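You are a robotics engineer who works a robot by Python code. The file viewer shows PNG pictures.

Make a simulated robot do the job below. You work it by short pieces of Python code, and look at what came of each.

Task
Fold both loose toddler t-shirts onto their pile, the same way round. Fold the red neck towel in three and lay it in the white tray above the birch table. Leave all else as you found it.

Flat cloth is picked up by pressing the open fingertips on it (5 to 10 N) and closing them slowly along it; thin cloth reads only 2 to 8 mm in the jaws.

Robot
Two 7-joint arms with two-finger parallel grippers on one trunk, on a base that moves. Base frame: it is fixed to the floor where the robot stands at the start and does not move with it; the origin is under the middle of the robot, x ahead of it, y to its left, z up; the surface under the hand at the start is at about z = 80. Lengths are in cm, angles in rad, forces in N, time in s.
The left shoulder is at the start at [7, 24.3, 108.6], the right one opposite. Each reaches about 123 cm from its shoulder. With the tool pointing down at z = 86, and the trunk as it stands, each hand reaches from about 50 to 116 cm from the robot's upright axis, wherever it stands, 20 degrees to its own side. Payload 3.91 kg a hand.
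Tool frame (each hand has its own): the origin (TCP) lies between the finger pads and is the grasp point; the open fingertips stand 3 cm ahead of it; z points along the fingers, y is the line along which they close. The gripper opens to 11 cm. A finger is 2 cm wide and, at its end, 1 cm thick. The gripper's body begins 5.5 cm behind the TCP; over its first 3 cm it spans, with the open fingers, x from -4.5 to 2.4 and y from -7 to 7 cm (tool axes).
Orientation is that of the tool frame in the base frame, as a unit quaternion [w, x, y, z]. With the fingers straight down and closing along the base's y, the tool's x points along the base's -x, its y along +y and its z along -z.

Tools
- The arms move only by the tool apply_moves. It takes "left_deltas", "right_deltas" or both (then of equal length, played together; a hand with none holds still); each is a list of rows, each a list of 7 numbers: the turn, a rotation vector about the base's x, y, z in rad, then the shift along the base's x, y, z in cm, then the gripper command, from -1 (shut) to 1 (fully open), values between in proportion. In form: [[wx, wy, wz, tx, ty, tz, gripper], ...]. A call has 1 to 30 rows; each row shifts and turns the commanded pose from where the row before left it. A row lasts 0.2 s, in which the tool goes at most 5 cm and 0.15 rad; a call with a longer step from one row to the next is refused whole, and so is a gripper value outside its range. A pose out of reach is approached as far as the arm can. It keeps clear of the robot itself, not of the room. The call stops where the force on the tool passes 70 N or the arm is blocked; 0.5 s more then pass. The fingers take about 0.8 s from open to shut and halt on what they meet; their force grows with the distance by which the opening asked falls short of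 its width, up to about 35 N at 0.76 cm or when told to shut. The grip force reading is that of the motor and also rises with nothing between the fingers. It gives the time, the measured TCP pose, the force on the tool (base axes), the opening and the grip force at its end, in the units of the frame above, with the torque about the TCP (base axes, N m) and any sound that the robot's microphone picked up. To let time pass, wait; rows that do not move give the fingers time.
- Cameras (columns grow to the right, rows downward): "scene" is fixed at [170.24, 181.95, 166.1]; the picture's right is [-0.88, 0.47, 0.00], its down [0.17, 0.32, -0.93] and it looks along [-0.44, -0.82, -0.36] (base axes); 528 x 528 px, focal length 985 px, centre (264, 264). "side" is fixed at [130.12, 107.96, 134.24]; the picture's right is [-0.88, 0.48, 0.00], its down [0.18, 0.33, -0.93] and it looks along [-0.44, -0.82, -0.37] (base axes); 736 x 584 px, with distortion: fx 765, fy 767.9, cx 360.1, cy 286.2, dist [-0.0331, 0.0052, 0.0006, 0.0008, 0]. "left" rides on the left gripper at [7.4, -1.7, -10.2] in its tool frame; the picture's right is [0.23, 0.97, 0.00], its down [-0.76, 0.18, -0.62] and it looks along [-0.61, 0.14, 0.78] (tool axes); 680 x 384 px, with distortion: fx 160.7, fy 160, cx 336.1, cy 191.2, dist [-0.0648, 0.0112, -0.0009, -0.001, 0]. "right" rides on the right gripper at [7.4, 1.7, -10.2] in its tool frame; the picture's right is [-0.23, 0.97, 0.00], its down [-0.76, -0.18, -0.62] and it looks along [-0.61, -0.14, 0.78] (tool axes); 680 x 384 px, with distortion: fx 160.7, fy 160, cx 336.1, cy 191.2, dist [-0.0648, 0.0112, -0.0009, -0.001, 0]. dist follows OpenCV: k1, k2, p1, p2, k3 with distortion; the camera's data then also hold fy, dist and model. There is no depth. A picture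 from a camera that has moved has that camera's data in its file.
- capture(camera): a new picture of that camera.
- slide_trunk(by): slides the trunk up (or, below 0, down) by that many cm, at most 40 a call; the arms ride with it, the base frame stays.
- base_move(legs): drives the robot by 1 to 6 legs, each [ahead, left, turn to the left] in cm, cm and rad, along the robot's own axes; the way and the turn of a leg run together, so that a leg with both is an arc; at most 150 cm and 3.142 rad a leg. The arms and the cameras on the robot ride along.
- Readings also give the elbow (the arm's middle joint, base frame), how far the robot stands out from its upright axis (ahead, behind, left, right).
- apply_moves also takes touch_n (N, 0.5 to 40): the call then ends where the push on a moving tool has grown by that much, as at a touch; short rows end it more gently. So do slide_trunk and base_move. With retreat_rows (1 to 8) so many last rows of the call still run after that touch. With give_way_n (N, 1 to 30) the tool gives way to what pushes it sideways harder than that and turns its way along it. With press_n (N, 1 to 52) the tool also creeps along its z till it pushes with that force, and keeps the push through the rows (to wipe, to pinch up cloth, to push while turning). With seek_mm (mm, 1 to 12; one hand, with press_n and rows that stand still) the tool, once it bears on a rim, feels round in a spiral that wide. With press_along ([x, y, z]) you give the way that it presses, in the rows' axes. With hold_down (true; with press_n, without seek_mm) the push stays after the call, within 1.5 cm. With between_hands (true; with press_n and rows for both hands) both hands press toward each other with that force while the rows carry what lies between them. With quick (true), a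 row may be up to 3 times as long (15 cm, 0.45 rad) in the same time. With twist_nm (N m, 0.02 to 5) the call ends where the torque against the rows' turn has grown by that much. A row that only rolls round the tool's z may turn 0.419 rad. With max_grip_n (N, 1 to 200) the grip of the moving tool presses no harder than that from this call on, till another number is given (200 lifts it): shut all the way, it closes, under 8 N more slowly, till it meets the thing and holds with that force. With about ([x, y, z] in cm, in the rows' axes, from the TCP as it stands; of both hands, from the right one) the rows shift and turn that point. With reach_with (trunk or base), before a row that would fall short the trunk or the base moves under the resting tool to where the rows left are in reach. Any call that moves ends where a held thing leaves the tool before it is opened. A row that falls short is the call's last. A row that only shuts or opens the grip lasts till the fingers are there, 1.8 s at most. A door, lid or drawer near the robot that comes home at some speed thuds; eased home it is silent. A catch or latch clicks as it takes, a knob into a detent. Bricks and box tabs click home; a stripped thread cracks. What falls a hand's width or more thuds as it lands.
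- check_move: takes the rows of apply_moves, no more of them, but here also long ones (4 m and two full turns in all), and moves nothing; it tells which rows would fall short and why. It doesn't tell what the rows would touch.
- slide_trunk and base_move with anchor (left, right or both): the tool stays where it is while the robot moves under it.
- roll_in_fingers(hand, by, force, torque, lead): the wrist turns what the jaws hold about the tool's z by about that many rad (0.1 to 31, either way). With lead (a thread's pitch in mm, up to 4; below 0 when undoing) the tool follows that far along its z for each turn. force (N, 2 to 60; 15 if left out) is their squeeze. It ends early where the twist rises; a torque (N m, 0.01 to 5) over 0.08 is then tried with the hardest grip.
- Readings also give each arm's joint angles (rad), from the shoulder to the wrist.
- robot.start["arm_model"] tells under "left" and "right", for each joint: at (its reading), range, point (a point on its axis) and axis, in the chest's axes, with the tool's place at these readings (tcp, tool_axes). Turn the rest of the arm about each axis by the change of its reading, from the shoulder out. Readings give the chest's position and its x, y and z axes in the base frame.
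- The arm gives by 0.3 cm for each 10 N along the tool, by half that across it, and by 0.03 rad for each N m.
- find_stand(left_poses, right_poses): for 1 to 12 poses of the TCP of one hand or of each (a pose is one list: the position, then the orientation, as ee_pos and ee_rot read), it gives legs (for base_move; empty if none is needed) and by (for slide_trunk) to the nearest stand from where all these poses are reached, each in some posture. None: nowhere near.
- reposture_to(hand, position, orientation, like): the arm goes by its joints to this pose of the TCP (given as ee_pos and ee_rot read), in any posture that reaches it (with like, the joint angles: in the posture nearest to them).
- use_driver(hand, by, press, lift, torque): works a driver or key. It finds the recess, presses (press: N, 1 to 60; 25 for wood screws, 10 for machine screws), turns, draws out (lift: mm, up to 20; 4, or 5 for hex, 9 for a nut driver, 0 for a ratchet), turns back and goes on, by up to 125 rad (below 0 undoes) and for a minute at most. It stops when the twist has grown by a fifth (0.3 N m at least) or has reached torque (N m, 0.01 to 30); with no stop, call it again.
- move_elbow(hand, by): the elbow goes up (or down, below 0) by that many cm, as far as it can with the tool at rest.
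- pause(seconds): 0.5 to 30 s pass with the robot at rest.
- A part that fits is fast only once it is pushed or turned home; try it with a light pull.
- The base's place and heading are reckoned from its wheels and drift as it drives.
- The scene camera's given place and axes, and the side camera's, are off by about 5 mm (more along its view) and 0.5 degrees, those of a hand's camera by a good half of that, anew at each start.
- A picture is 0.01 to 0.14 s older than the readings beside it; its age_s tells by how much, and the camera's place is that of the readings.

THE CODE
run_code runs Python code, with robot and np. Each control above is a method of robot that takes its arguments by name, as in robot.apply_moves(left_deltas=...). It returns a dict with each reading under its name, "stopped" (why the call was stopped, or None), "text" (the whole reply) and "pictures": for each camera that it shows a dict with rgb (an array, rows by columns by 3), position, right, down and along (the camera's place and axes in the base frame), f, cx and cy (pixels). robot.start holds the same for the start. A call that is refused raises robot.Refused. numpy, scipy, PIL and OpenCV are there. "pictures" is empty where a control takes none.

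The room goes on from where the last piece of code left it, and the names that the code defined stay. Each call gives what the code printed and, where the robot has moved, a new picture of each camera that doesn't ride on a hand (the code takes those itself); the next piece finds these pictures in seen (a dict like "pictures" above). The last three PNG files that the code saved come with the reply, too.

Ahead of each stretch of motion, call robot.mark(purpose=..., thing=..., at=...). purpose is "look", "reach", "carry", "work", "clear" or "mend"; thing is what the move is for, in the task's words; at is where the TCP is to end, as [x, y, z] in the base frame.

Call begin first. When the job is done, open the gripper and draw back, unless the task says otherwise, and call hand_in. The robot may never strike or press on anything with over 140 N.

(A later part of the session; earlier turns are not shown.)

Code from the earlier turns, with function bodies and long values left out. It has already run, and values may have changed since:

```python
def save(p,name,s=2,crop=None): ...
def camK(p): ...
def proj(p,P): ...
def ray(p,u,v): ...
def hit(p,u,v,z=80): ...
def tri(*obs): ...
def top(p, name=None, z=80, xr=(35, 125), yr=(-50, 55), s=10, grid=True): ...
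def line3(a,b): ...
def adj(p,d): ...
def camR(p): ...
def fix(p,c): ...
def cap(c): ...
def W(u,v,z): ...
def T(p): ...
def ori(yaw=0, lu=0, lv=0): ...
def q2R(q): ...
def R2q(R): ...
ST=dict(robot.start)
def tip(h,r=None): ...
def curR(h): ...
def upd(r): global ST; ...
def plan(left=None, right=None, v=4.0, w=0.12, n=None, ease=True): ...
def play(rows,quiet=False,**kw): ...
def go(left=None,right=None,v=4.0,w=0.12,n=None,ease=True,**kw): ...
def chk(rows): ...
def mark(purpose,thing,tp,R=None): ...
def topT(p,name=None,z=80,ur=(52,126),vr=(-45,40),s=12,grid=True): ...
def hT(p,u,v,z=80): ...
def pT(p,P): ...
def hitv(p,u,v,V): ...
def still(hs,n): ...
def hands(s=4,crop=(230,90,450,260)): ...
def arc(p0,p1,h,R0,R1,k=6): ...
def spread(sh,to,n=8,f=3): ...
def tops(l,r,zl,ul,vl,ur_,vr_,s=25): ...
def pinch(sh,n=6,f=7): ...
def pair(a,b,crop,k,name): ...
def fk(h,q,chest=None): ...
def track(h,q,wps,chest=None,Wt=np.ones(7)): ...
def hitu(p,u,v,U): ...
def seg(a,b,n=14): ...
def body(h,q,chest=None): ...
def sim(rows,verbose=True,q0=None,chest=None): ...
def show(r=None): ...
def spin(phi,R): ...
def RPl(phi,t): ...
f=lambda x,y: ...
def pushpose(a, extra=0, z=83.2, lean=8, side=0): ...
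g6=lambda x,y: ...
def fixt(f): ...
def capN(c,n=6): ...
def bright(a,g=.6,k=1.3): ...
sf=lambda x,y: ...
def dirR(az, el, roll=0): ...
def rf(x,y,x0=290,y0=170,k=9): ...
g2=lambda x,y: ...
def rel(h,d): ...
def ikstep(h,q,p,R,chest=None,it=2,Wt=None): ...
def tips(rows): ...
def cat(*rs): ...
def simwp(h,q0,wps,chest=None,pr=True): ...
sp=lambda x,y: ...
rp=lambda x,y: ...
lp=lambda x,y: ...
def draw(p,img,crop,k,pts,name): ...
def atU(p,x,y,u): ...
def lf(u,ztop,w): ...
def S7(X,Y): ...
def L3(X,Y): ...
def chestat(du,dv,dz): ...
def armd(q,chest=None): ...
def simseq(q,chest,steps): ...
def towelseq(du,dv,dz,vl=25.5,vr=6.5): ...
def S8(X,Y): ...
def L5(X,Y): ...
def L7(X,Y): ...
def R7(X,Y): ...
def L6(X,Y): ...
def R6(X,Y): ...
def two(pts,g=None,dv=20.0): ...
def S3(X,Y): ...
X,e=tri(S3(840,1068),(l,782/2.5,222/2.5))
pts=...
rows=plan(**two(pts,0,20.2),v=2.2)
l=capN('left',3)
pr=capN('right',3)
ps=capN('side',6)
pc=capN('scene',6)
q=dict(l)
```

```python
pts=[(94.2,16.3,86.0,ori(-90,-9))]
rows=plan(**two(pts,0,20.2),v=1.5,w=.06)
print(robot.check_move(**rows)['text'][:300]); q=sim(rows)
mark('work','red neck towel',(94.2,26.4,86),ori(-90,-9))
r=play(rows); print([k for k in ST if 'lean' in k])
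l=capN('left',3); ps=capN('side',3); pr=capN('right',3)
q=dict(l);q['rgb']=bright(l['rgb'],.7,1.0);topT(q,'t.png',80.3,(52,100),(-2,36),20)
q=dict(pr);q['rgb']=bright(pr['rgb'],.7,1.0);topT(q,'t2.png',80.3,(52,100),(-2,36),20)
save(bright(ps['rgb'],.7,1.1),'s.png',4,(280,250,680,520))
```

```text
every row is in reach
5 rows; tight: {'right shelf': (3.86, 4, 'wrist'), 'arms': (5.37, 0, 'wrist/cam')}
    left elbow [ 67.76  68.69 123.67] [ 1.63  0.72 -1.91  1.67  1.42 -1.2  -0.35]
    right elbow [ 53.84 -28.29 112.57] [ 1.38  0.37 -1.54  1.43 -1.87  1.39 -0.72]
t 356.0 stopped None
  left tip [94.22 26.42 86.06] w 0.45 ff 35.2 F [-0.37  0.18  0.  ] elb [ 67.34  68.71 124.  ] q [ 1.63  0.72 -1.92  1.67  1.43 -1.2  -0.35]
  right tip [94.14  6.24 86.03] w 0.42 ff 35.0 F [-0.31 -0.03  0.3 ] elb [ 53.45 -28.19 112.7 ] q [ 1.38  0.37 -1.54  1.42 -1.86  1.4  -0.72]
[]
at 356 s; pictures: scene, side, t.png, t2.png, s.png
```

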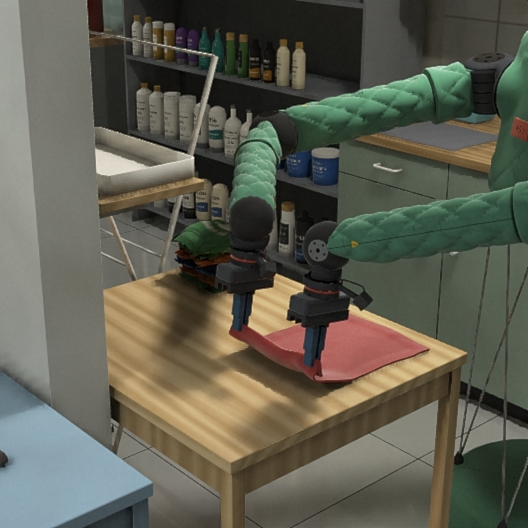

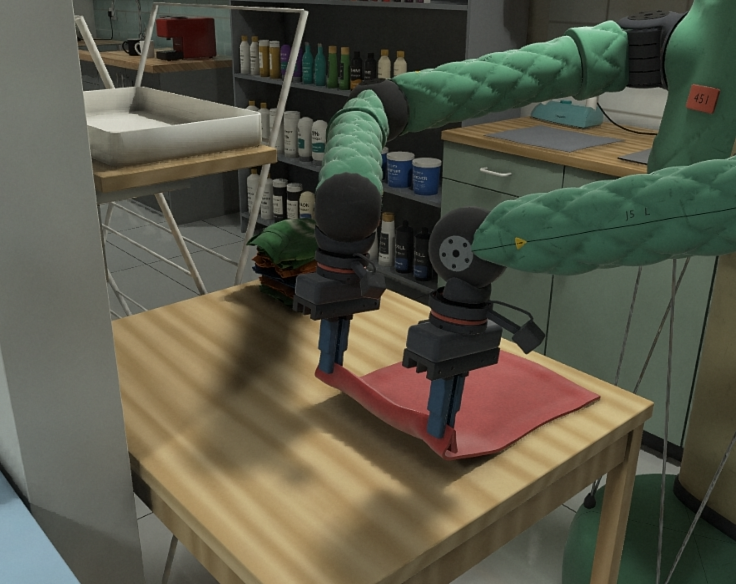

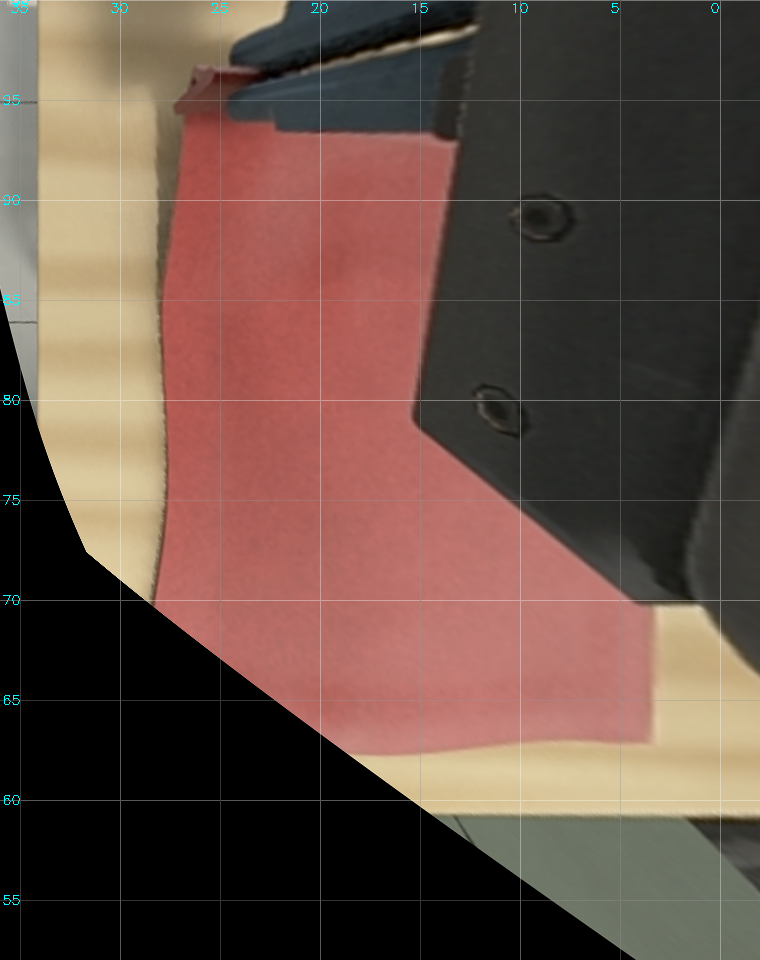

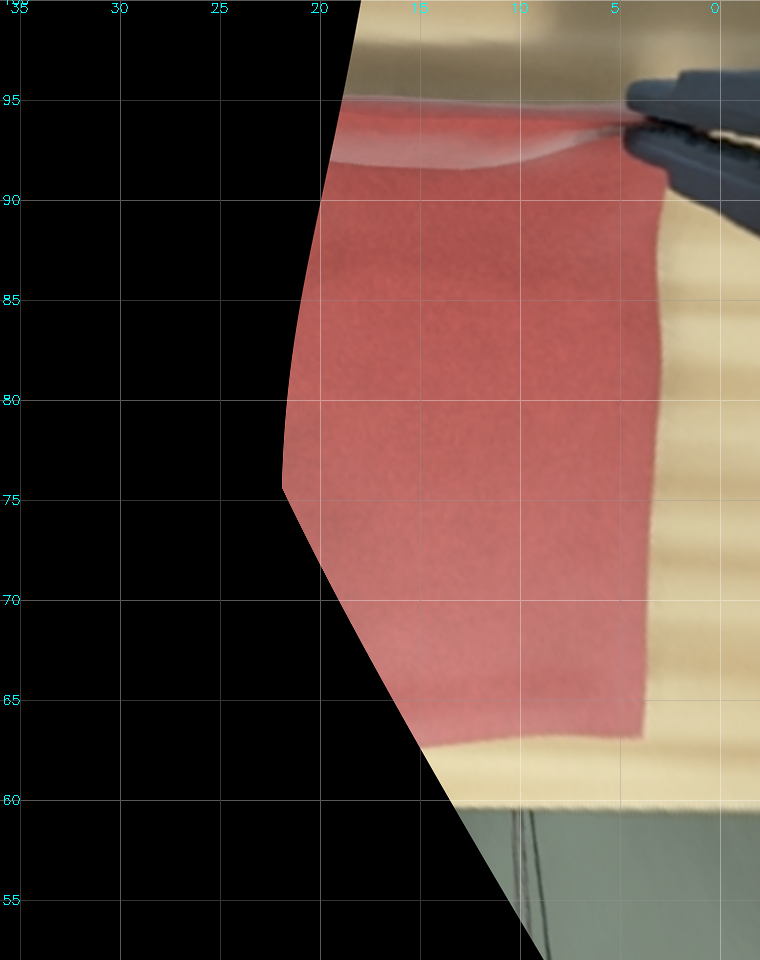

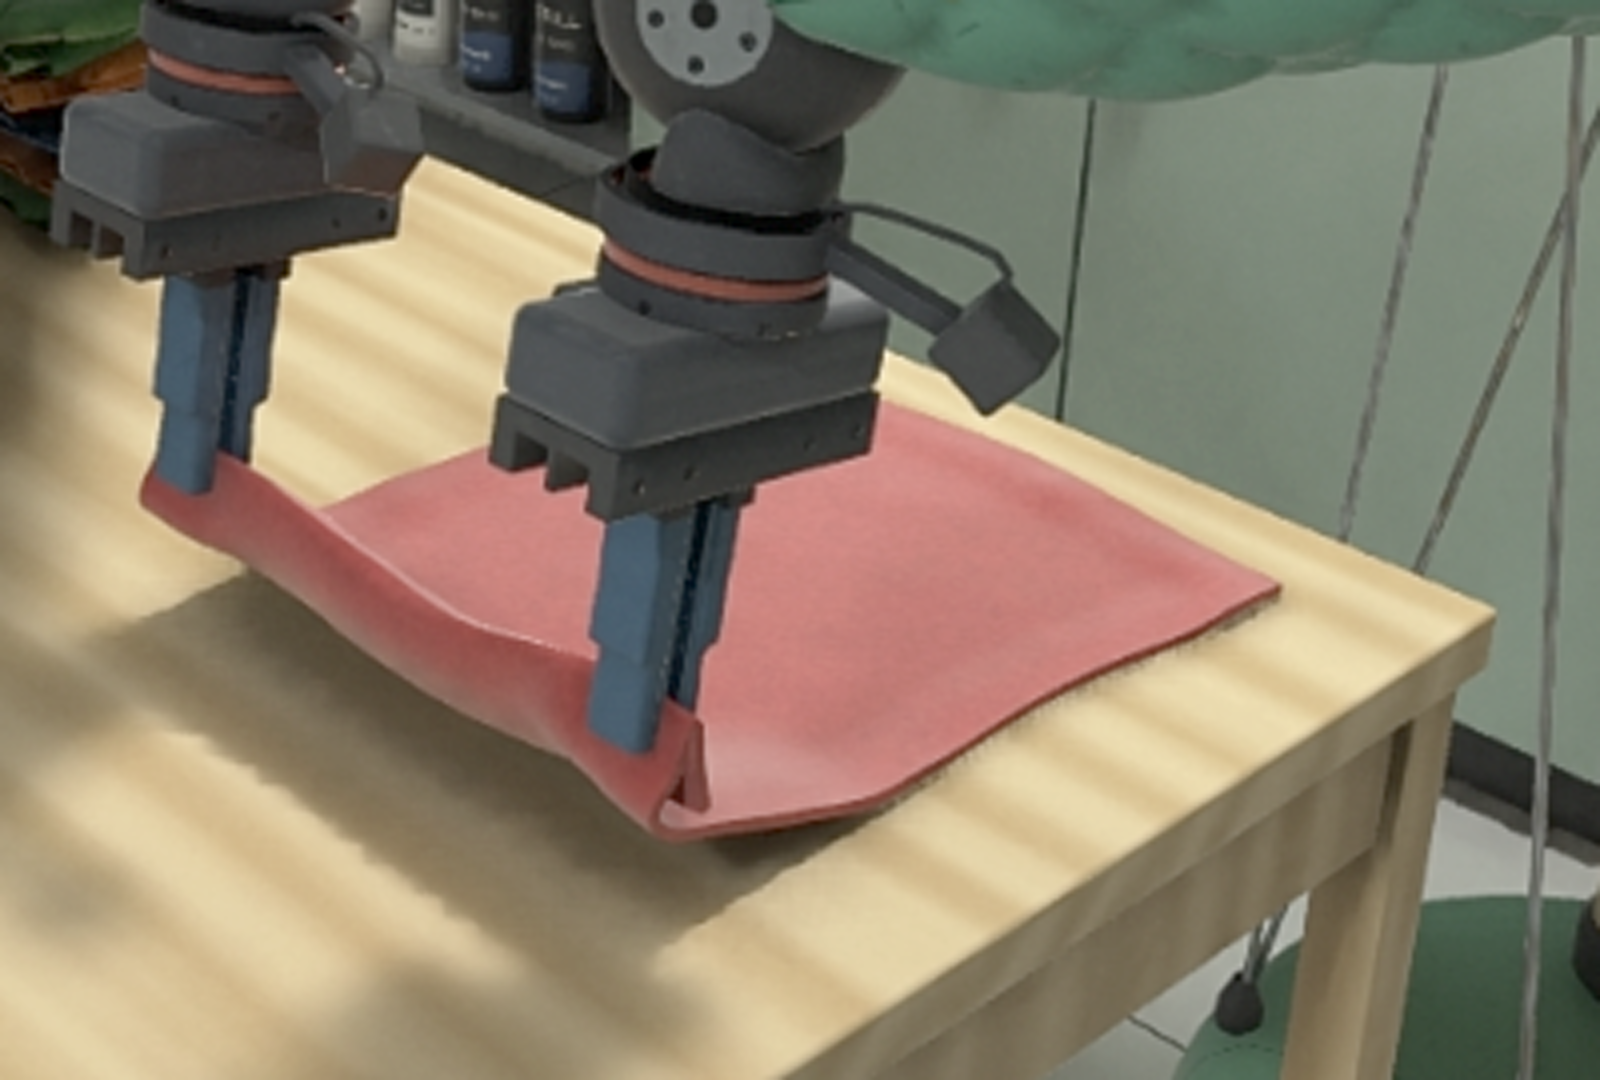

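```python
pts=[(91,16.1,86.4,ori(-90,0)),(86.8,15.9,85.3,ori(-90,12)),(83.0,15.8,82.6,ori(-90,22))]
rows=plan(**two(pts,0,20.2),v=1.5,w=.07)
print(robot.check_move(**rows)['text'][:300]); q=sim(rows)
mark('work','red neck towel',(83,25.9,82.6),ori(-90,22))
r=play(rows); print([k for k in ST if 'lean' in k])
l=capN('left',3); ps=capN('side',3); pr=capN('right',3)
q=dict(l);q['rgb']=bright(l['rgb'],.7,1.0);topT(q,'t.png',80.8,(56,96),(-2,36),22)
q=dict(pr);q['rgb']=bright(pr['rgb'],.7,1.0);topT(q,'t2.png',80.8,(56,96),(-2,36),22)
save(bright(ps['rgb'],.7,1.1),'s.png',5,(320,290,640,490))
```

```text
every row is in reach
10 rows; tight: {'right joint': (0.28, 9, 6), 'right shelf': (3.38, 3, 'wrist'), 'arms': (5.24, 9, 'wrist/cam')}
    left elbow [ 68.16  67.79 119.94] [ 1.54  0.7  -1.88  1.63  1.87 -1.41 -0.5 ]
    right elbow [ 53.62 -27.62 109.84] [ 1.33  0.36 -1.55  1.38 -1.52  1.73 -0.75]
t 358.5 stopped None
  left tip [82.92 25.9  82.54] w 0.45 ff 35.1 F [0.24 0.15 0.  ] elb [ 67.67  67.92 120.  ] q [ 1.54  0.7  -1.87  1.63  1.87 -1.41 -0.49]
  right tip [82.98  5.65 82.64] w 0.42 ff 35.2 F [-0.01 -0.51  0.  ] elb [ 53.03 -27.79 109.9 ] q [ 1.32  0.36 -1.54  1.39 -1.52  1.72 -0.75]
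[]
at 358 s; pictures: scene, side, t.png, t2.png, s.png
```

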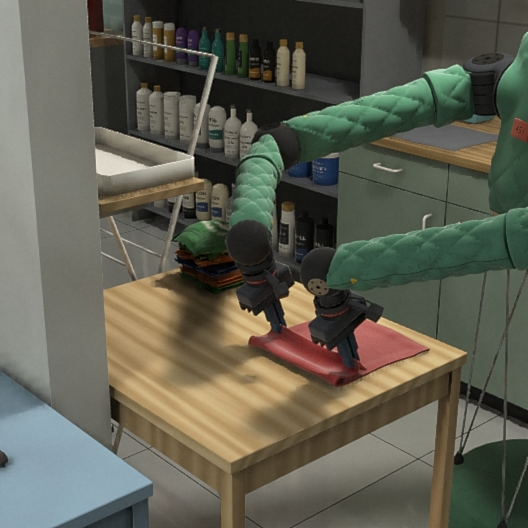

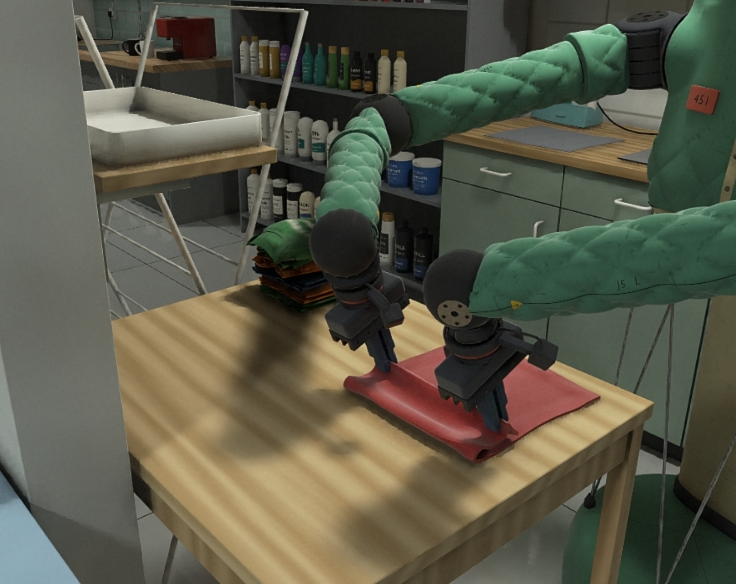

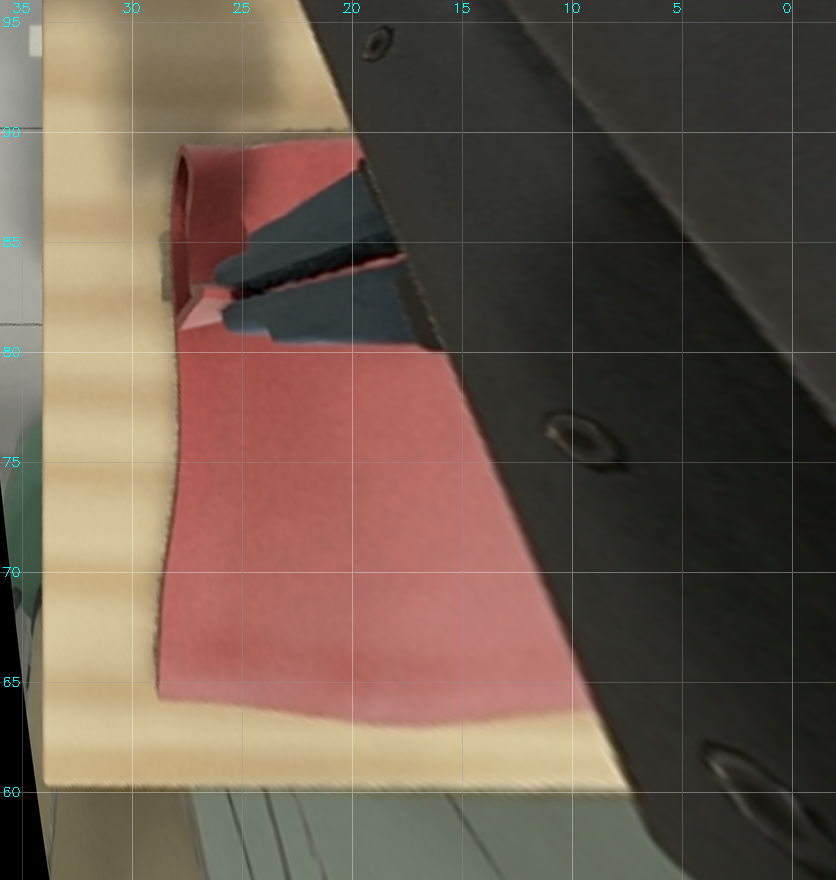

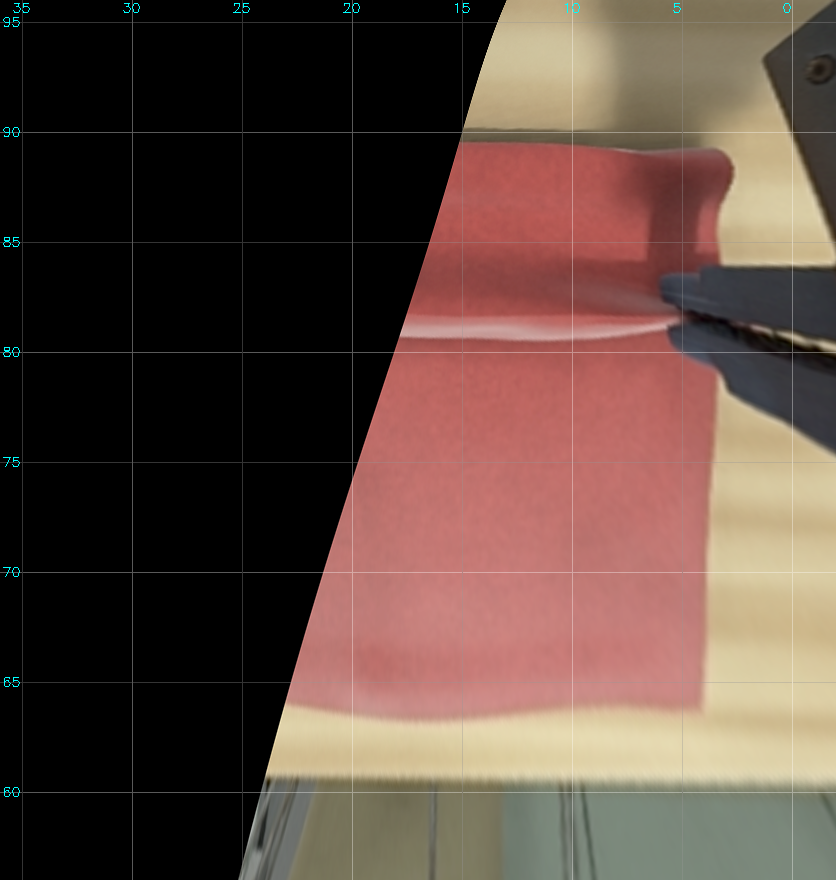

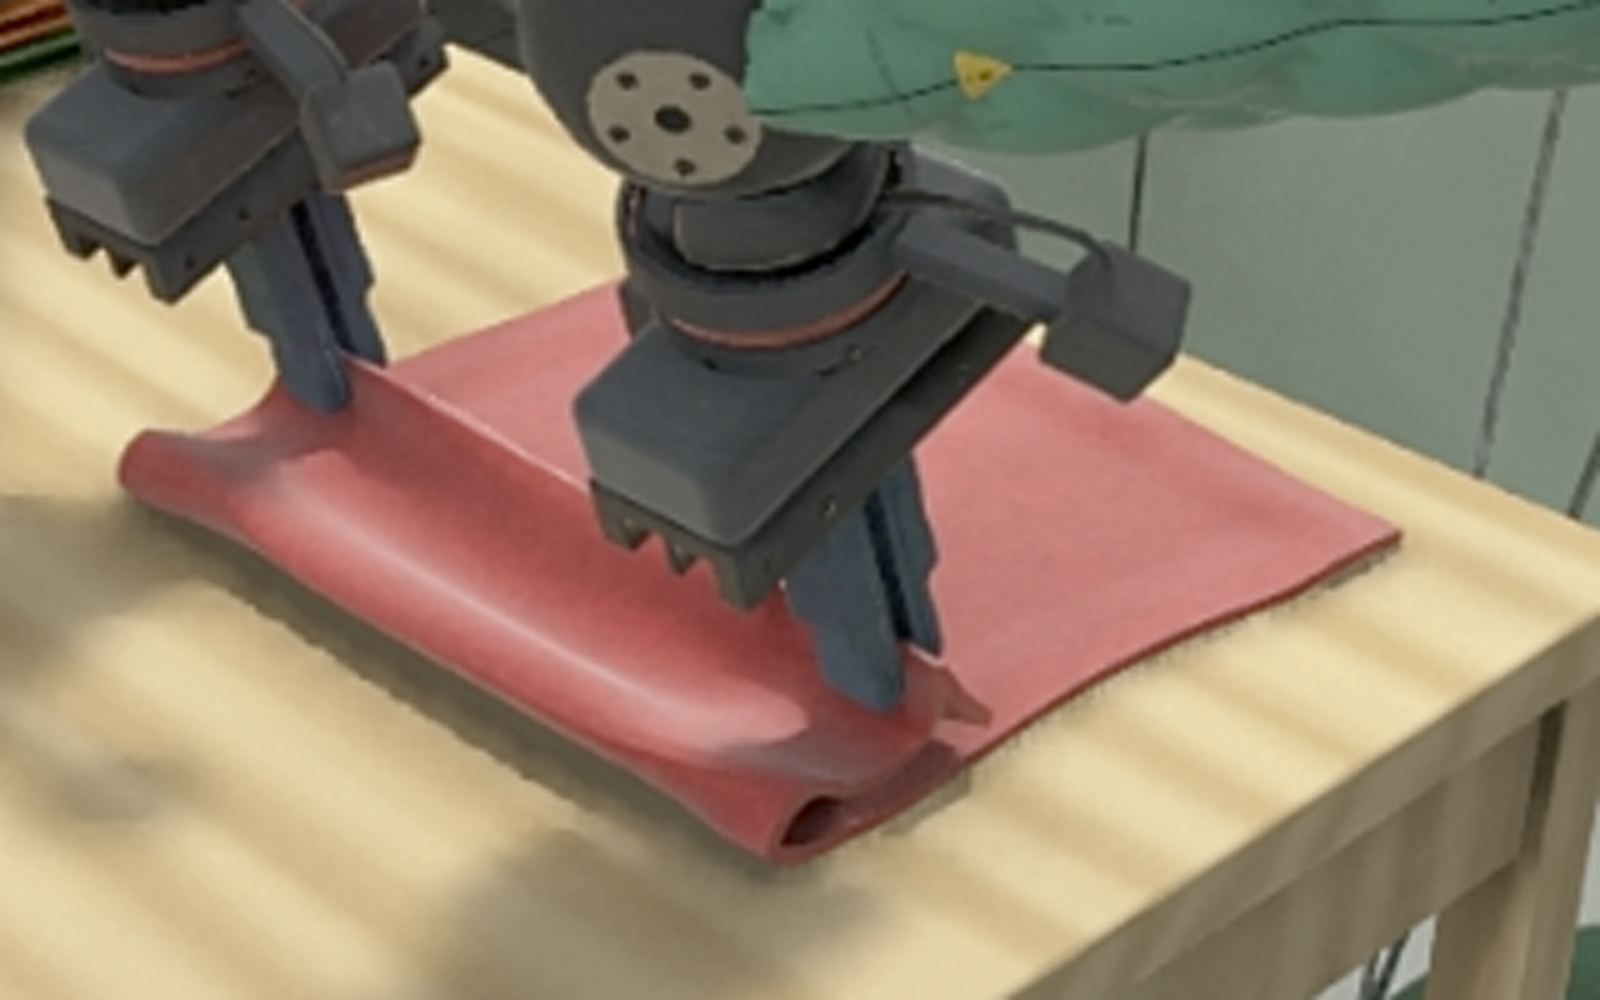

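```python
mark('clear','red neck towel',(82,25.9,86),ori(-90,15))
w=dict(left=[((82.6,25.9,83.0),ori(-90,22),2.6),((82.3,26,85.8),ori(-90,18),3.6),((74,26.2,86),ori(-90,8),4.4),((66.8,26.3,82.6),ori(-90),4.6)],
       right=[((82.6,5.7,83.0),ori(-90,22),2.6),((82.3,5.7,85.8),ori(-90,18),3.6),((74,5.8,86),ori(-90,8),4.4),((66.5,5.9,82.6),ori(-90),4.6)])
r0={h+'_deltas':[[0,0,0,0,0,.03,1.6/5.5-1],[0,0,0,0,0,.03,2.6/5.5-1]] for h in('left','right')}
play(r0,quiet=True)
rows=plan(**w,v=2.2,w=.08)
print(robot.check_move(**rows)['text'][:300]); q=sim(rows)
mark('reach','red neck towel',(66.6,26.3,80.4),ori(-90))
r=play(rows); print([k for k in ST if 'lean' in k])
l=capN('left',3); ps=capN('side',3); pr=capN('right',3)
q=dict(l);q['rgb']=bright(l['rgb'],.7,1.0);topT(q,'t.png',80.3,(56,96),(-2,36),22)
q=dict(pr);q['rgb']=bright(pr['rgb'],.7,1.0);topT(q,'t2.png',80.3,(56,96),(-2,36),22)
save(bright(ps['rgb'],.7,1.1),'s.png',5,(320,290,640,490))
```

```text
every row is in reach
11 rows; tight: {'right joint': (0.28, 0, 6), 'right shelf': (5.16, 1, 'wrist'), 'arms': (5.29, 0, 'wrist/cam')}
    left elbow [ 65.23  73.55 121.99] [ 1.6   0.82 -1.98  2.2   1.34 -1.25  0.06]
    right elbow [ 44.47 -39.19 109.35] [ 1.29  0.63 -1.59  2.05 -1.87  1.51 -0.37]
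t 362.2 stopped None
  left tip [66.76 26.25 82.64] w 4.44 ff 0.0 F [ 0.34  0.13 -0.1 ] elb [ 64.81  73.47 122.2 ] q [ 1.6   0.82 -1.98  2.19  1.34 -1.24  0.07]
  right tip [66.46  5.87 82.67] w 4.71 ff 0.1 F [ 0.05 -0.22  0.  ] elb [ 44.17 -39.03 109.6 ] q [ 1.29  0.63 -1.59  2.04 -1.87  1.51 -0.38]
[]
at 362 s; pictures: scene, side, t.png, t2.png, s.png
```

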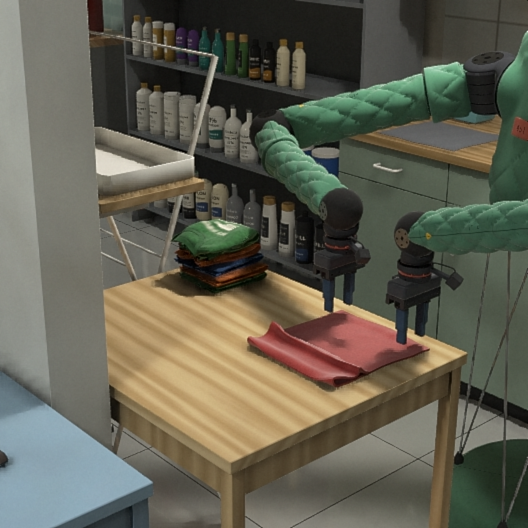

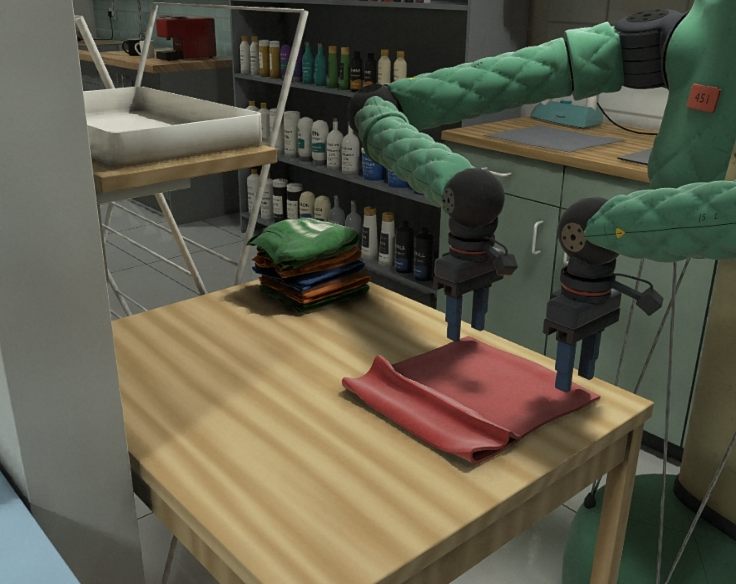

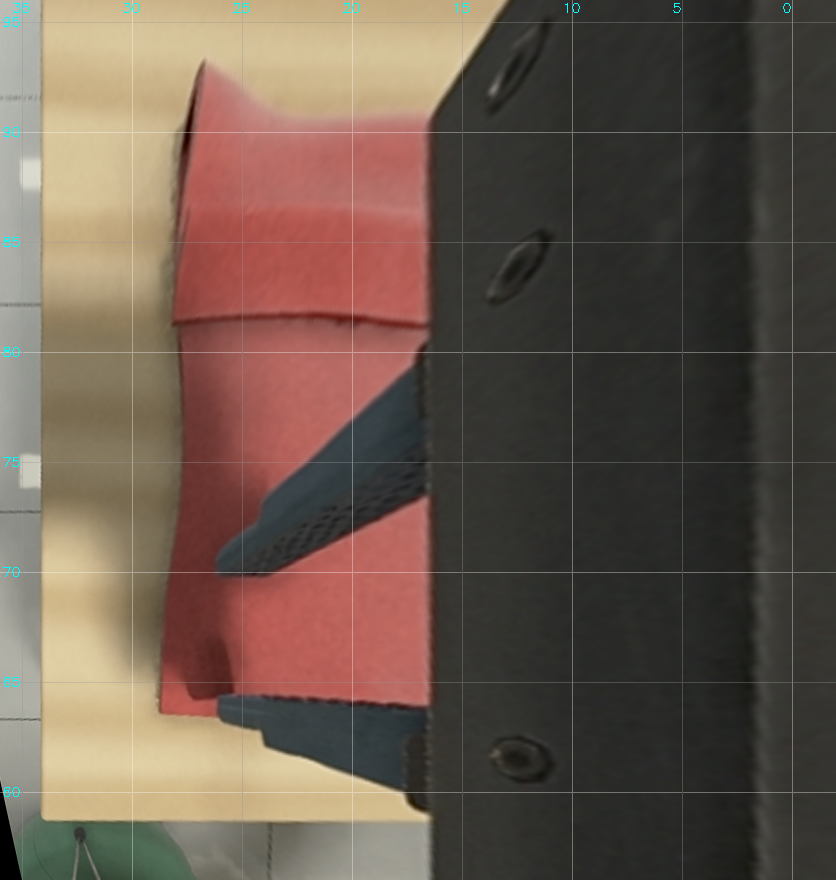

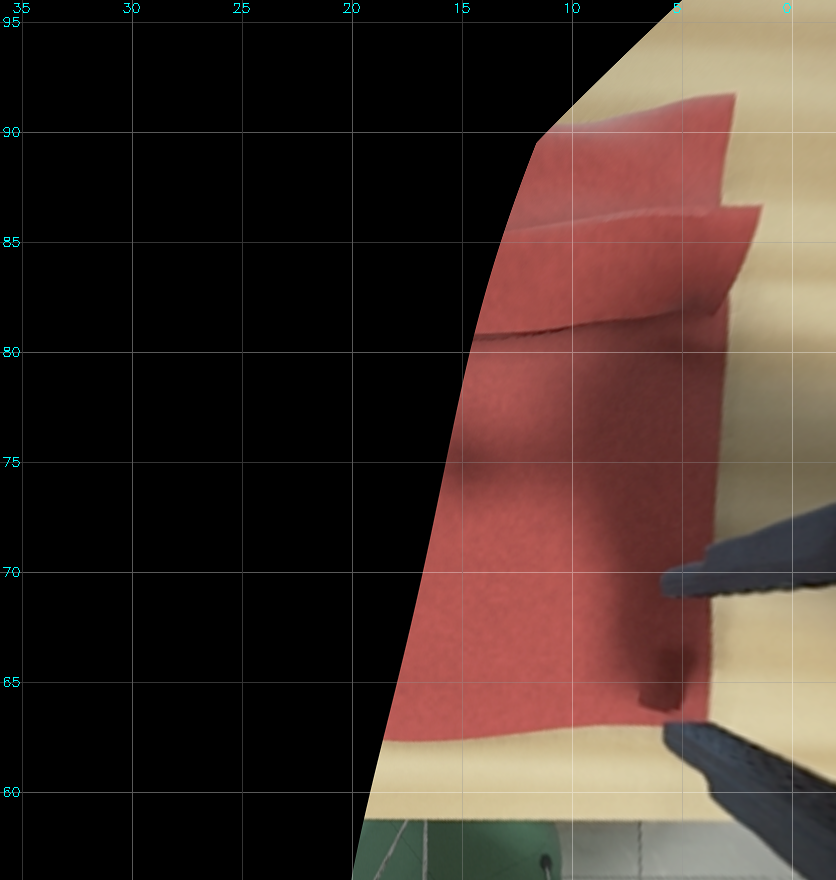

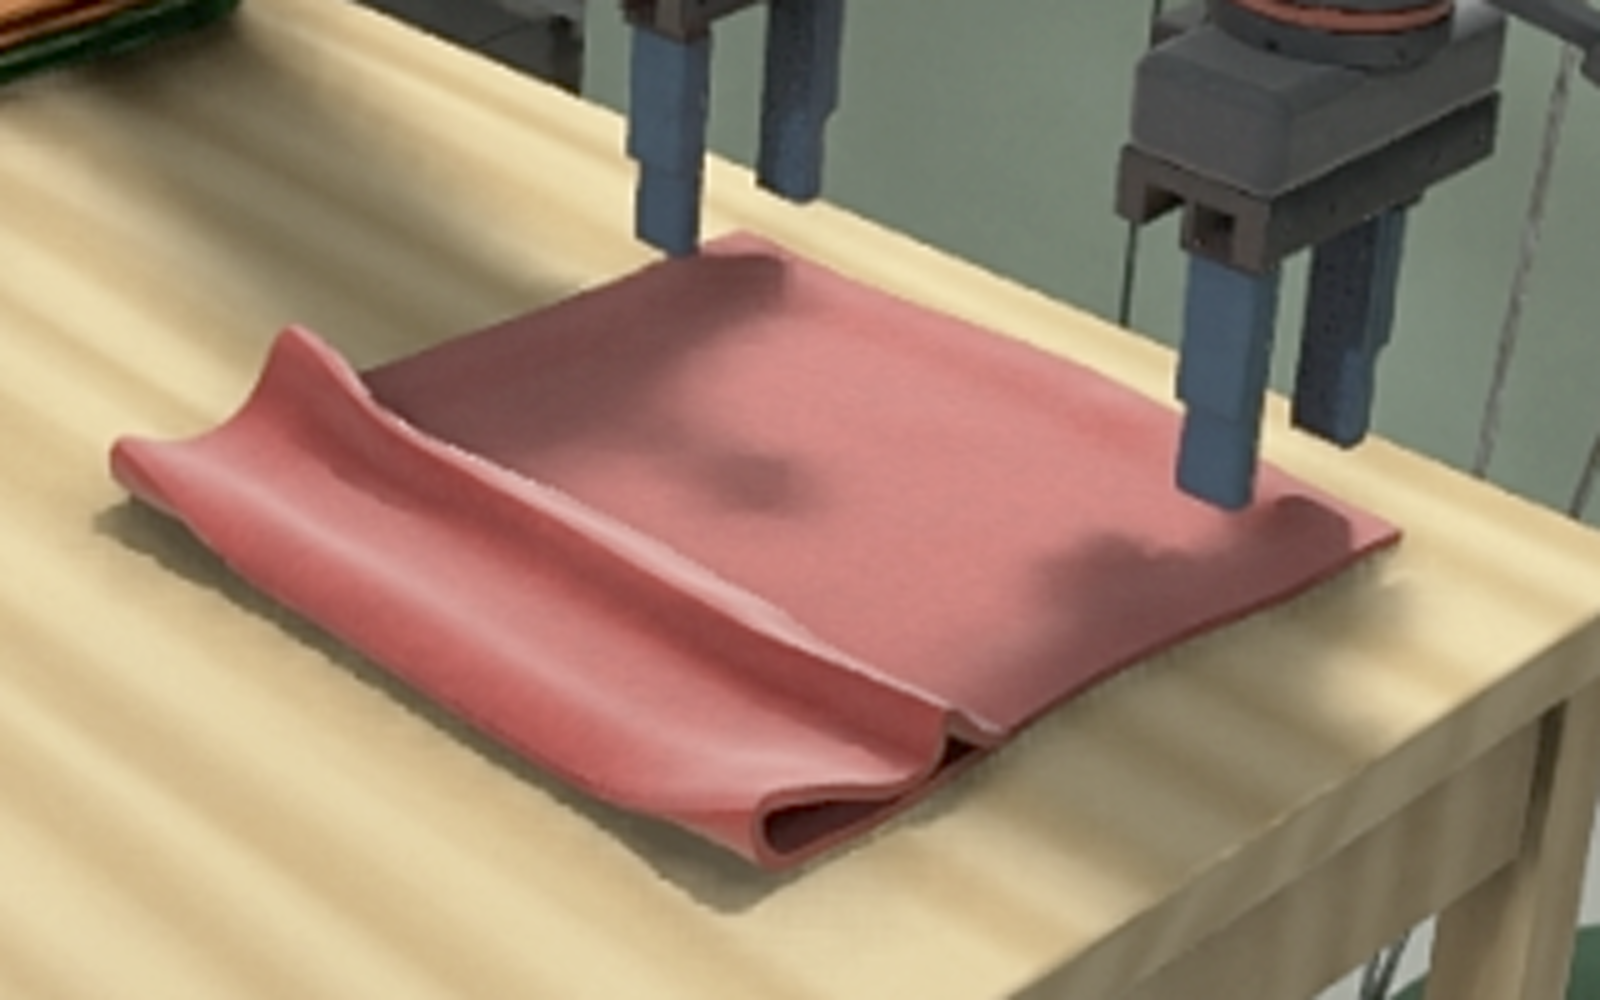

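```python
w=dict(left=[((72,25.6,84.8),ori(-90),4),((81.5,24.6,84.8),ori(-90),3.2),((83.5,24.4,83.4),ori(-90),3.2),((83.5,24.4,81.7),ori(-90),3.2)],
       right=[((72,6.3,84.8),ori(-90),4),((81.5,6.9,84.8),ori(-90),3.2),((83.5,7.0,83.4),ori(-90),3.2),((83.5,7.0,81.7),ori(-90),3.2)])
rows=plan(**w,v=2.5,w=.08)
print(robot.check_move(**rows)['text'][:300]); q=sim(rows)
mark('mend','red neck towel',(83.5,24.4,80.8),ori(-90))
r=play(rows); 
l=capN('left',3); ps=capN('side',3); pr=capN('right',3)
save(bright(l['rgb'],.7,1),'l.png',6,(230,70,450,230))
save(bright(pr['rgb'],.7,1),'r.png',6,(230,70,450,230))
save(bright(ps['rgb'],.7,1.1),'s.png',7,(330,330,560,480))
```

```text
every row is in reach
9 rows; tight: {'arms': (2.64, 8, 'wrist/cam')}
    left elbow [ 67.51  68.75 121.93] [ 1.59  0.72 -1.94  1.81  1.49 -1.21 -0.25]
    right elbow [ 51.05 -31.29 109.8 ] [ 1.32  0.44 -1.56  1.6  -1.81  1.48 -0.62]
t 365.1 stopped None
  left tip [83.63 24.48 81.71] w 3.33 ff 0.1 F [-0.1   0.02 -0.1 ] elb [ 67.19  68.95 122.  ] q [ 1.59  0.72 -1.94  1.81  1.48 -1.22 -0.25]
  right tip [83.54  7.01 81.66] w 3.33 ff 0.2 F [0.16 0.27 0.  ] elb [ 50.7  -31.37 109.8 ] q [ 1.31  0.44 -1.56  1.61 -1.82  1.48 -0.61]
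at 365 s; pictures: scene, side, l.png, r.png, s.png
```

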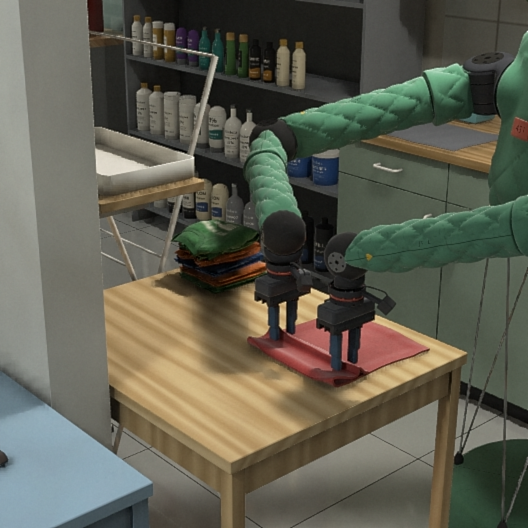

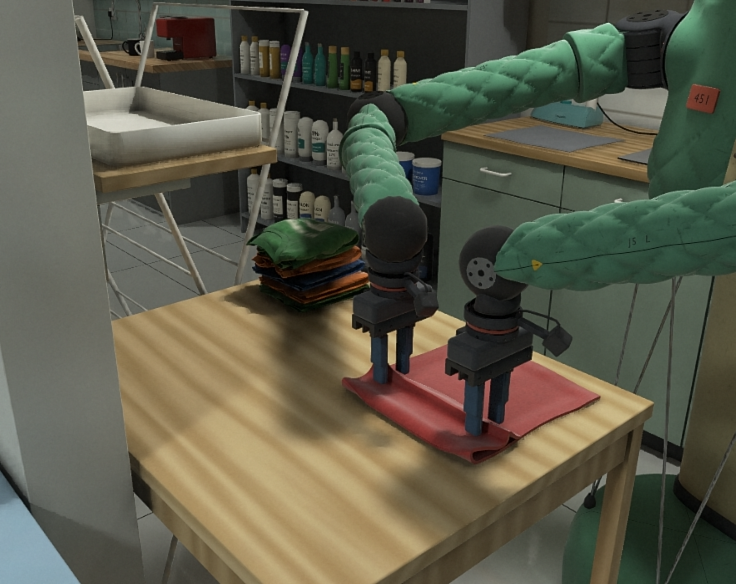

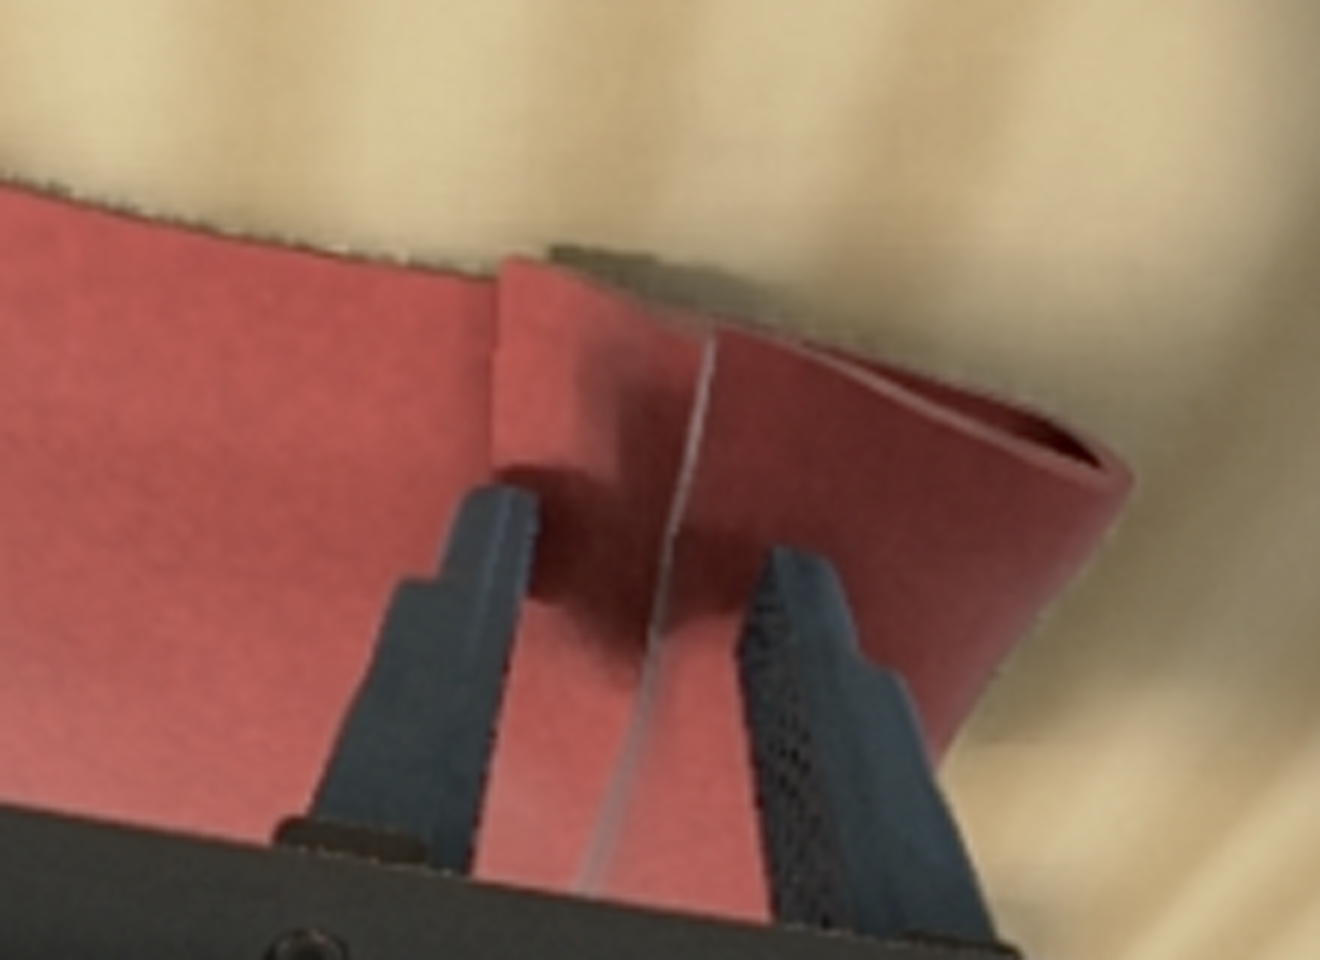

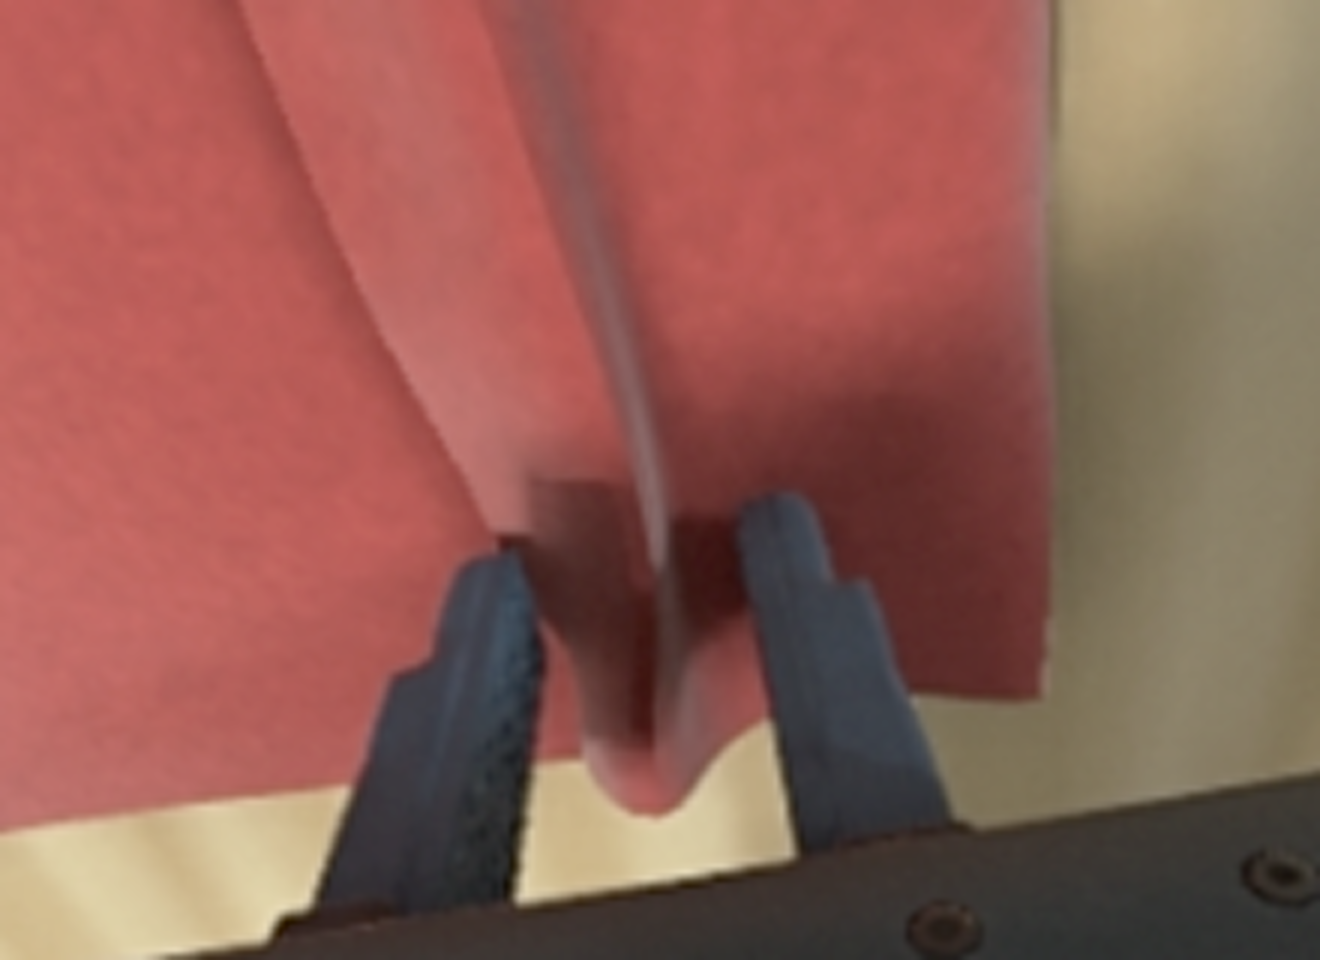

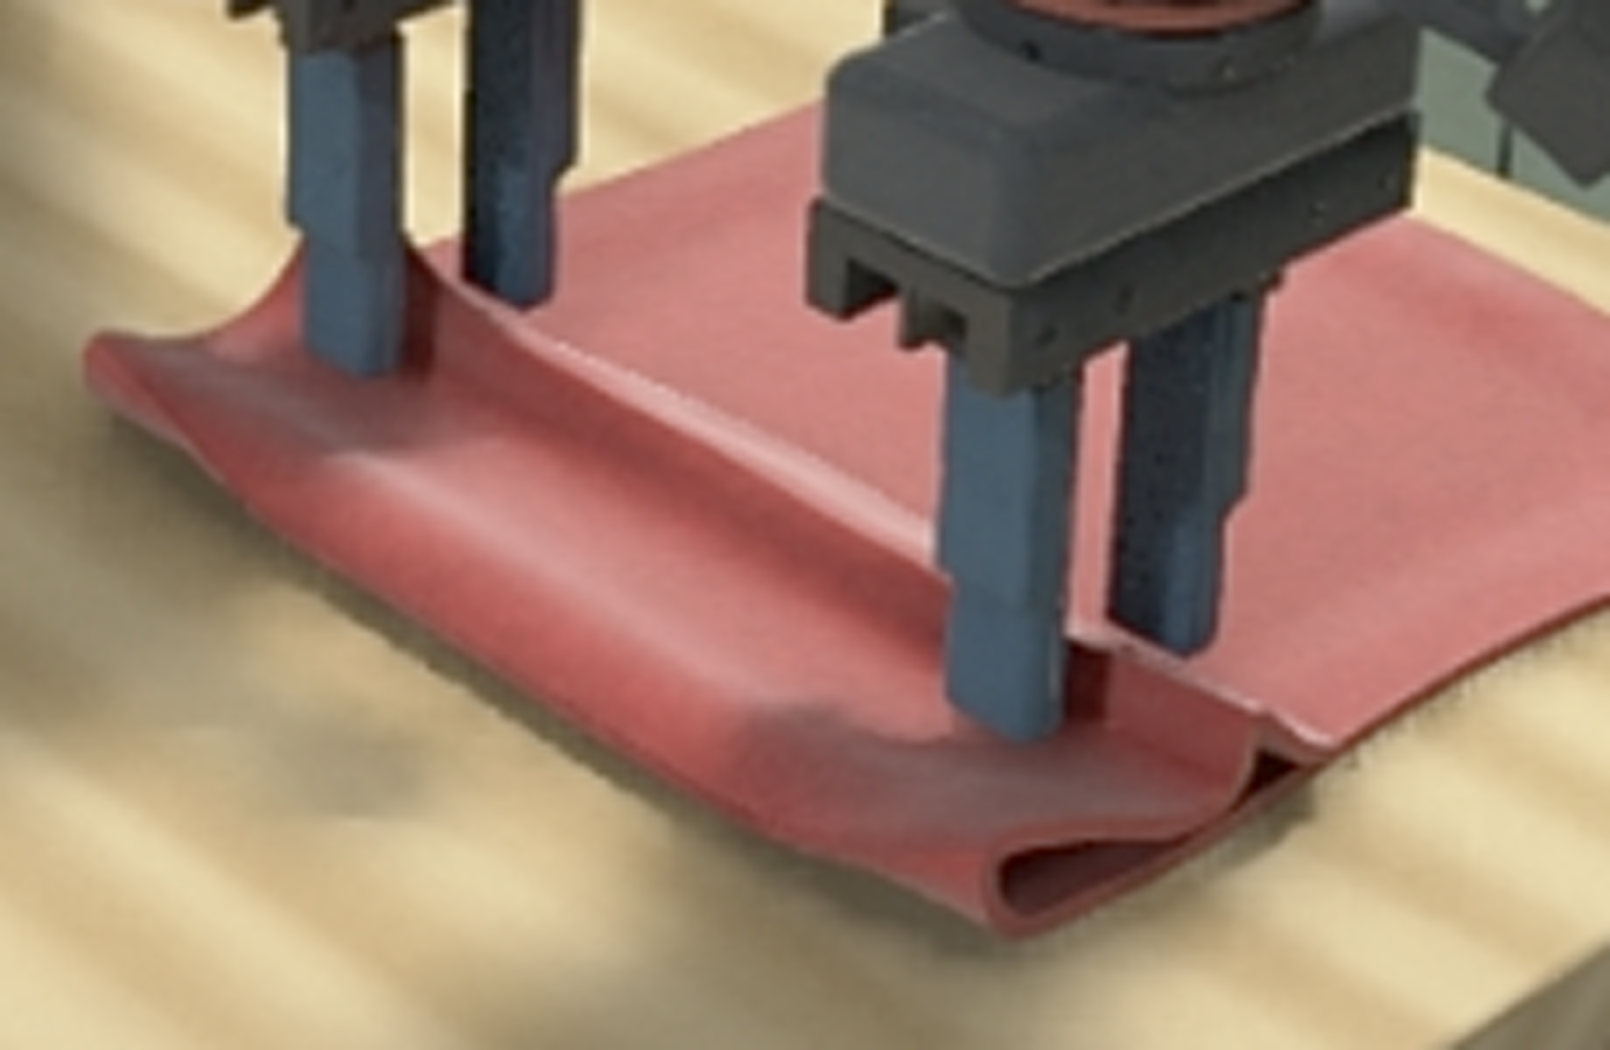

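```python
go(left=[((84.1,24.45,81.6),ori(-90),None),((84.1,24.45,80.95),ori(-90),None)],right=[((84.2,7.0,81.6),ori(-90),None),((84.2,7.0,80.95),ori(-90),None)],v=1,quiet=True)
play(still(['left','right'],2),press_n=4)
spread({'left':(-1.5,0,0),'right':(-1.5,0,0)},{'left':6.3,'right':6.3},n=5,f=4)
l=capN('left',3); ps=capN('side',3); pr=capN('right',3)
save(bright(l['rgb'],.7,1),'l.png',6,(230,70,450,230))
save(bright(pr['rgb'],.7,1),'r.png',6,(230,70,450,230))
save(bright(ps['rgb'],.7,1.1),'s.png',7,(330,330,560,480))
```

```text
t 367.2 stopped None
  left tip [84.05 24.42 80.79] w 3.12 ff 0.1 F [ 0.55 -0.74  2.3 ] elb [ 67.26  68.83 121.3 ] q [ 1.57  0.72 -1.93  1.79  1.48 -1.21 -0.26]
  right tip [84.16  6.98 80.87] w 3.03 ff 0.1 F [0.54 0.6  1.4 ] elb [ 50.9 -30.9 109.4] q [ 1.31  0.43 -1.56  1.59 -1.82  1.47 -0.63]
t 368.7 stopped None
  left tip [82.63 24.39 80.73] w 6.33 ff 0.1 F [ 1.72 -0.08  3.3 ] elb [ 67.13  69.17 121.2 ] q [ 1.57  0.73 -1.94  1.83  1.46 -1.21 -0.23]
  right tip [82.71  7.02 80.68] w 6.33 ff 0.4 F [ 1.1  -0.14  2.9 ] elb [ 50.34 -31.59 109.3 ] q [ 1.3   0.45 -1.57  1.63 -1.83  1.47 -0.6 ]
at 369 s; pictures: scene, side, l.png, r.png, s.png
```

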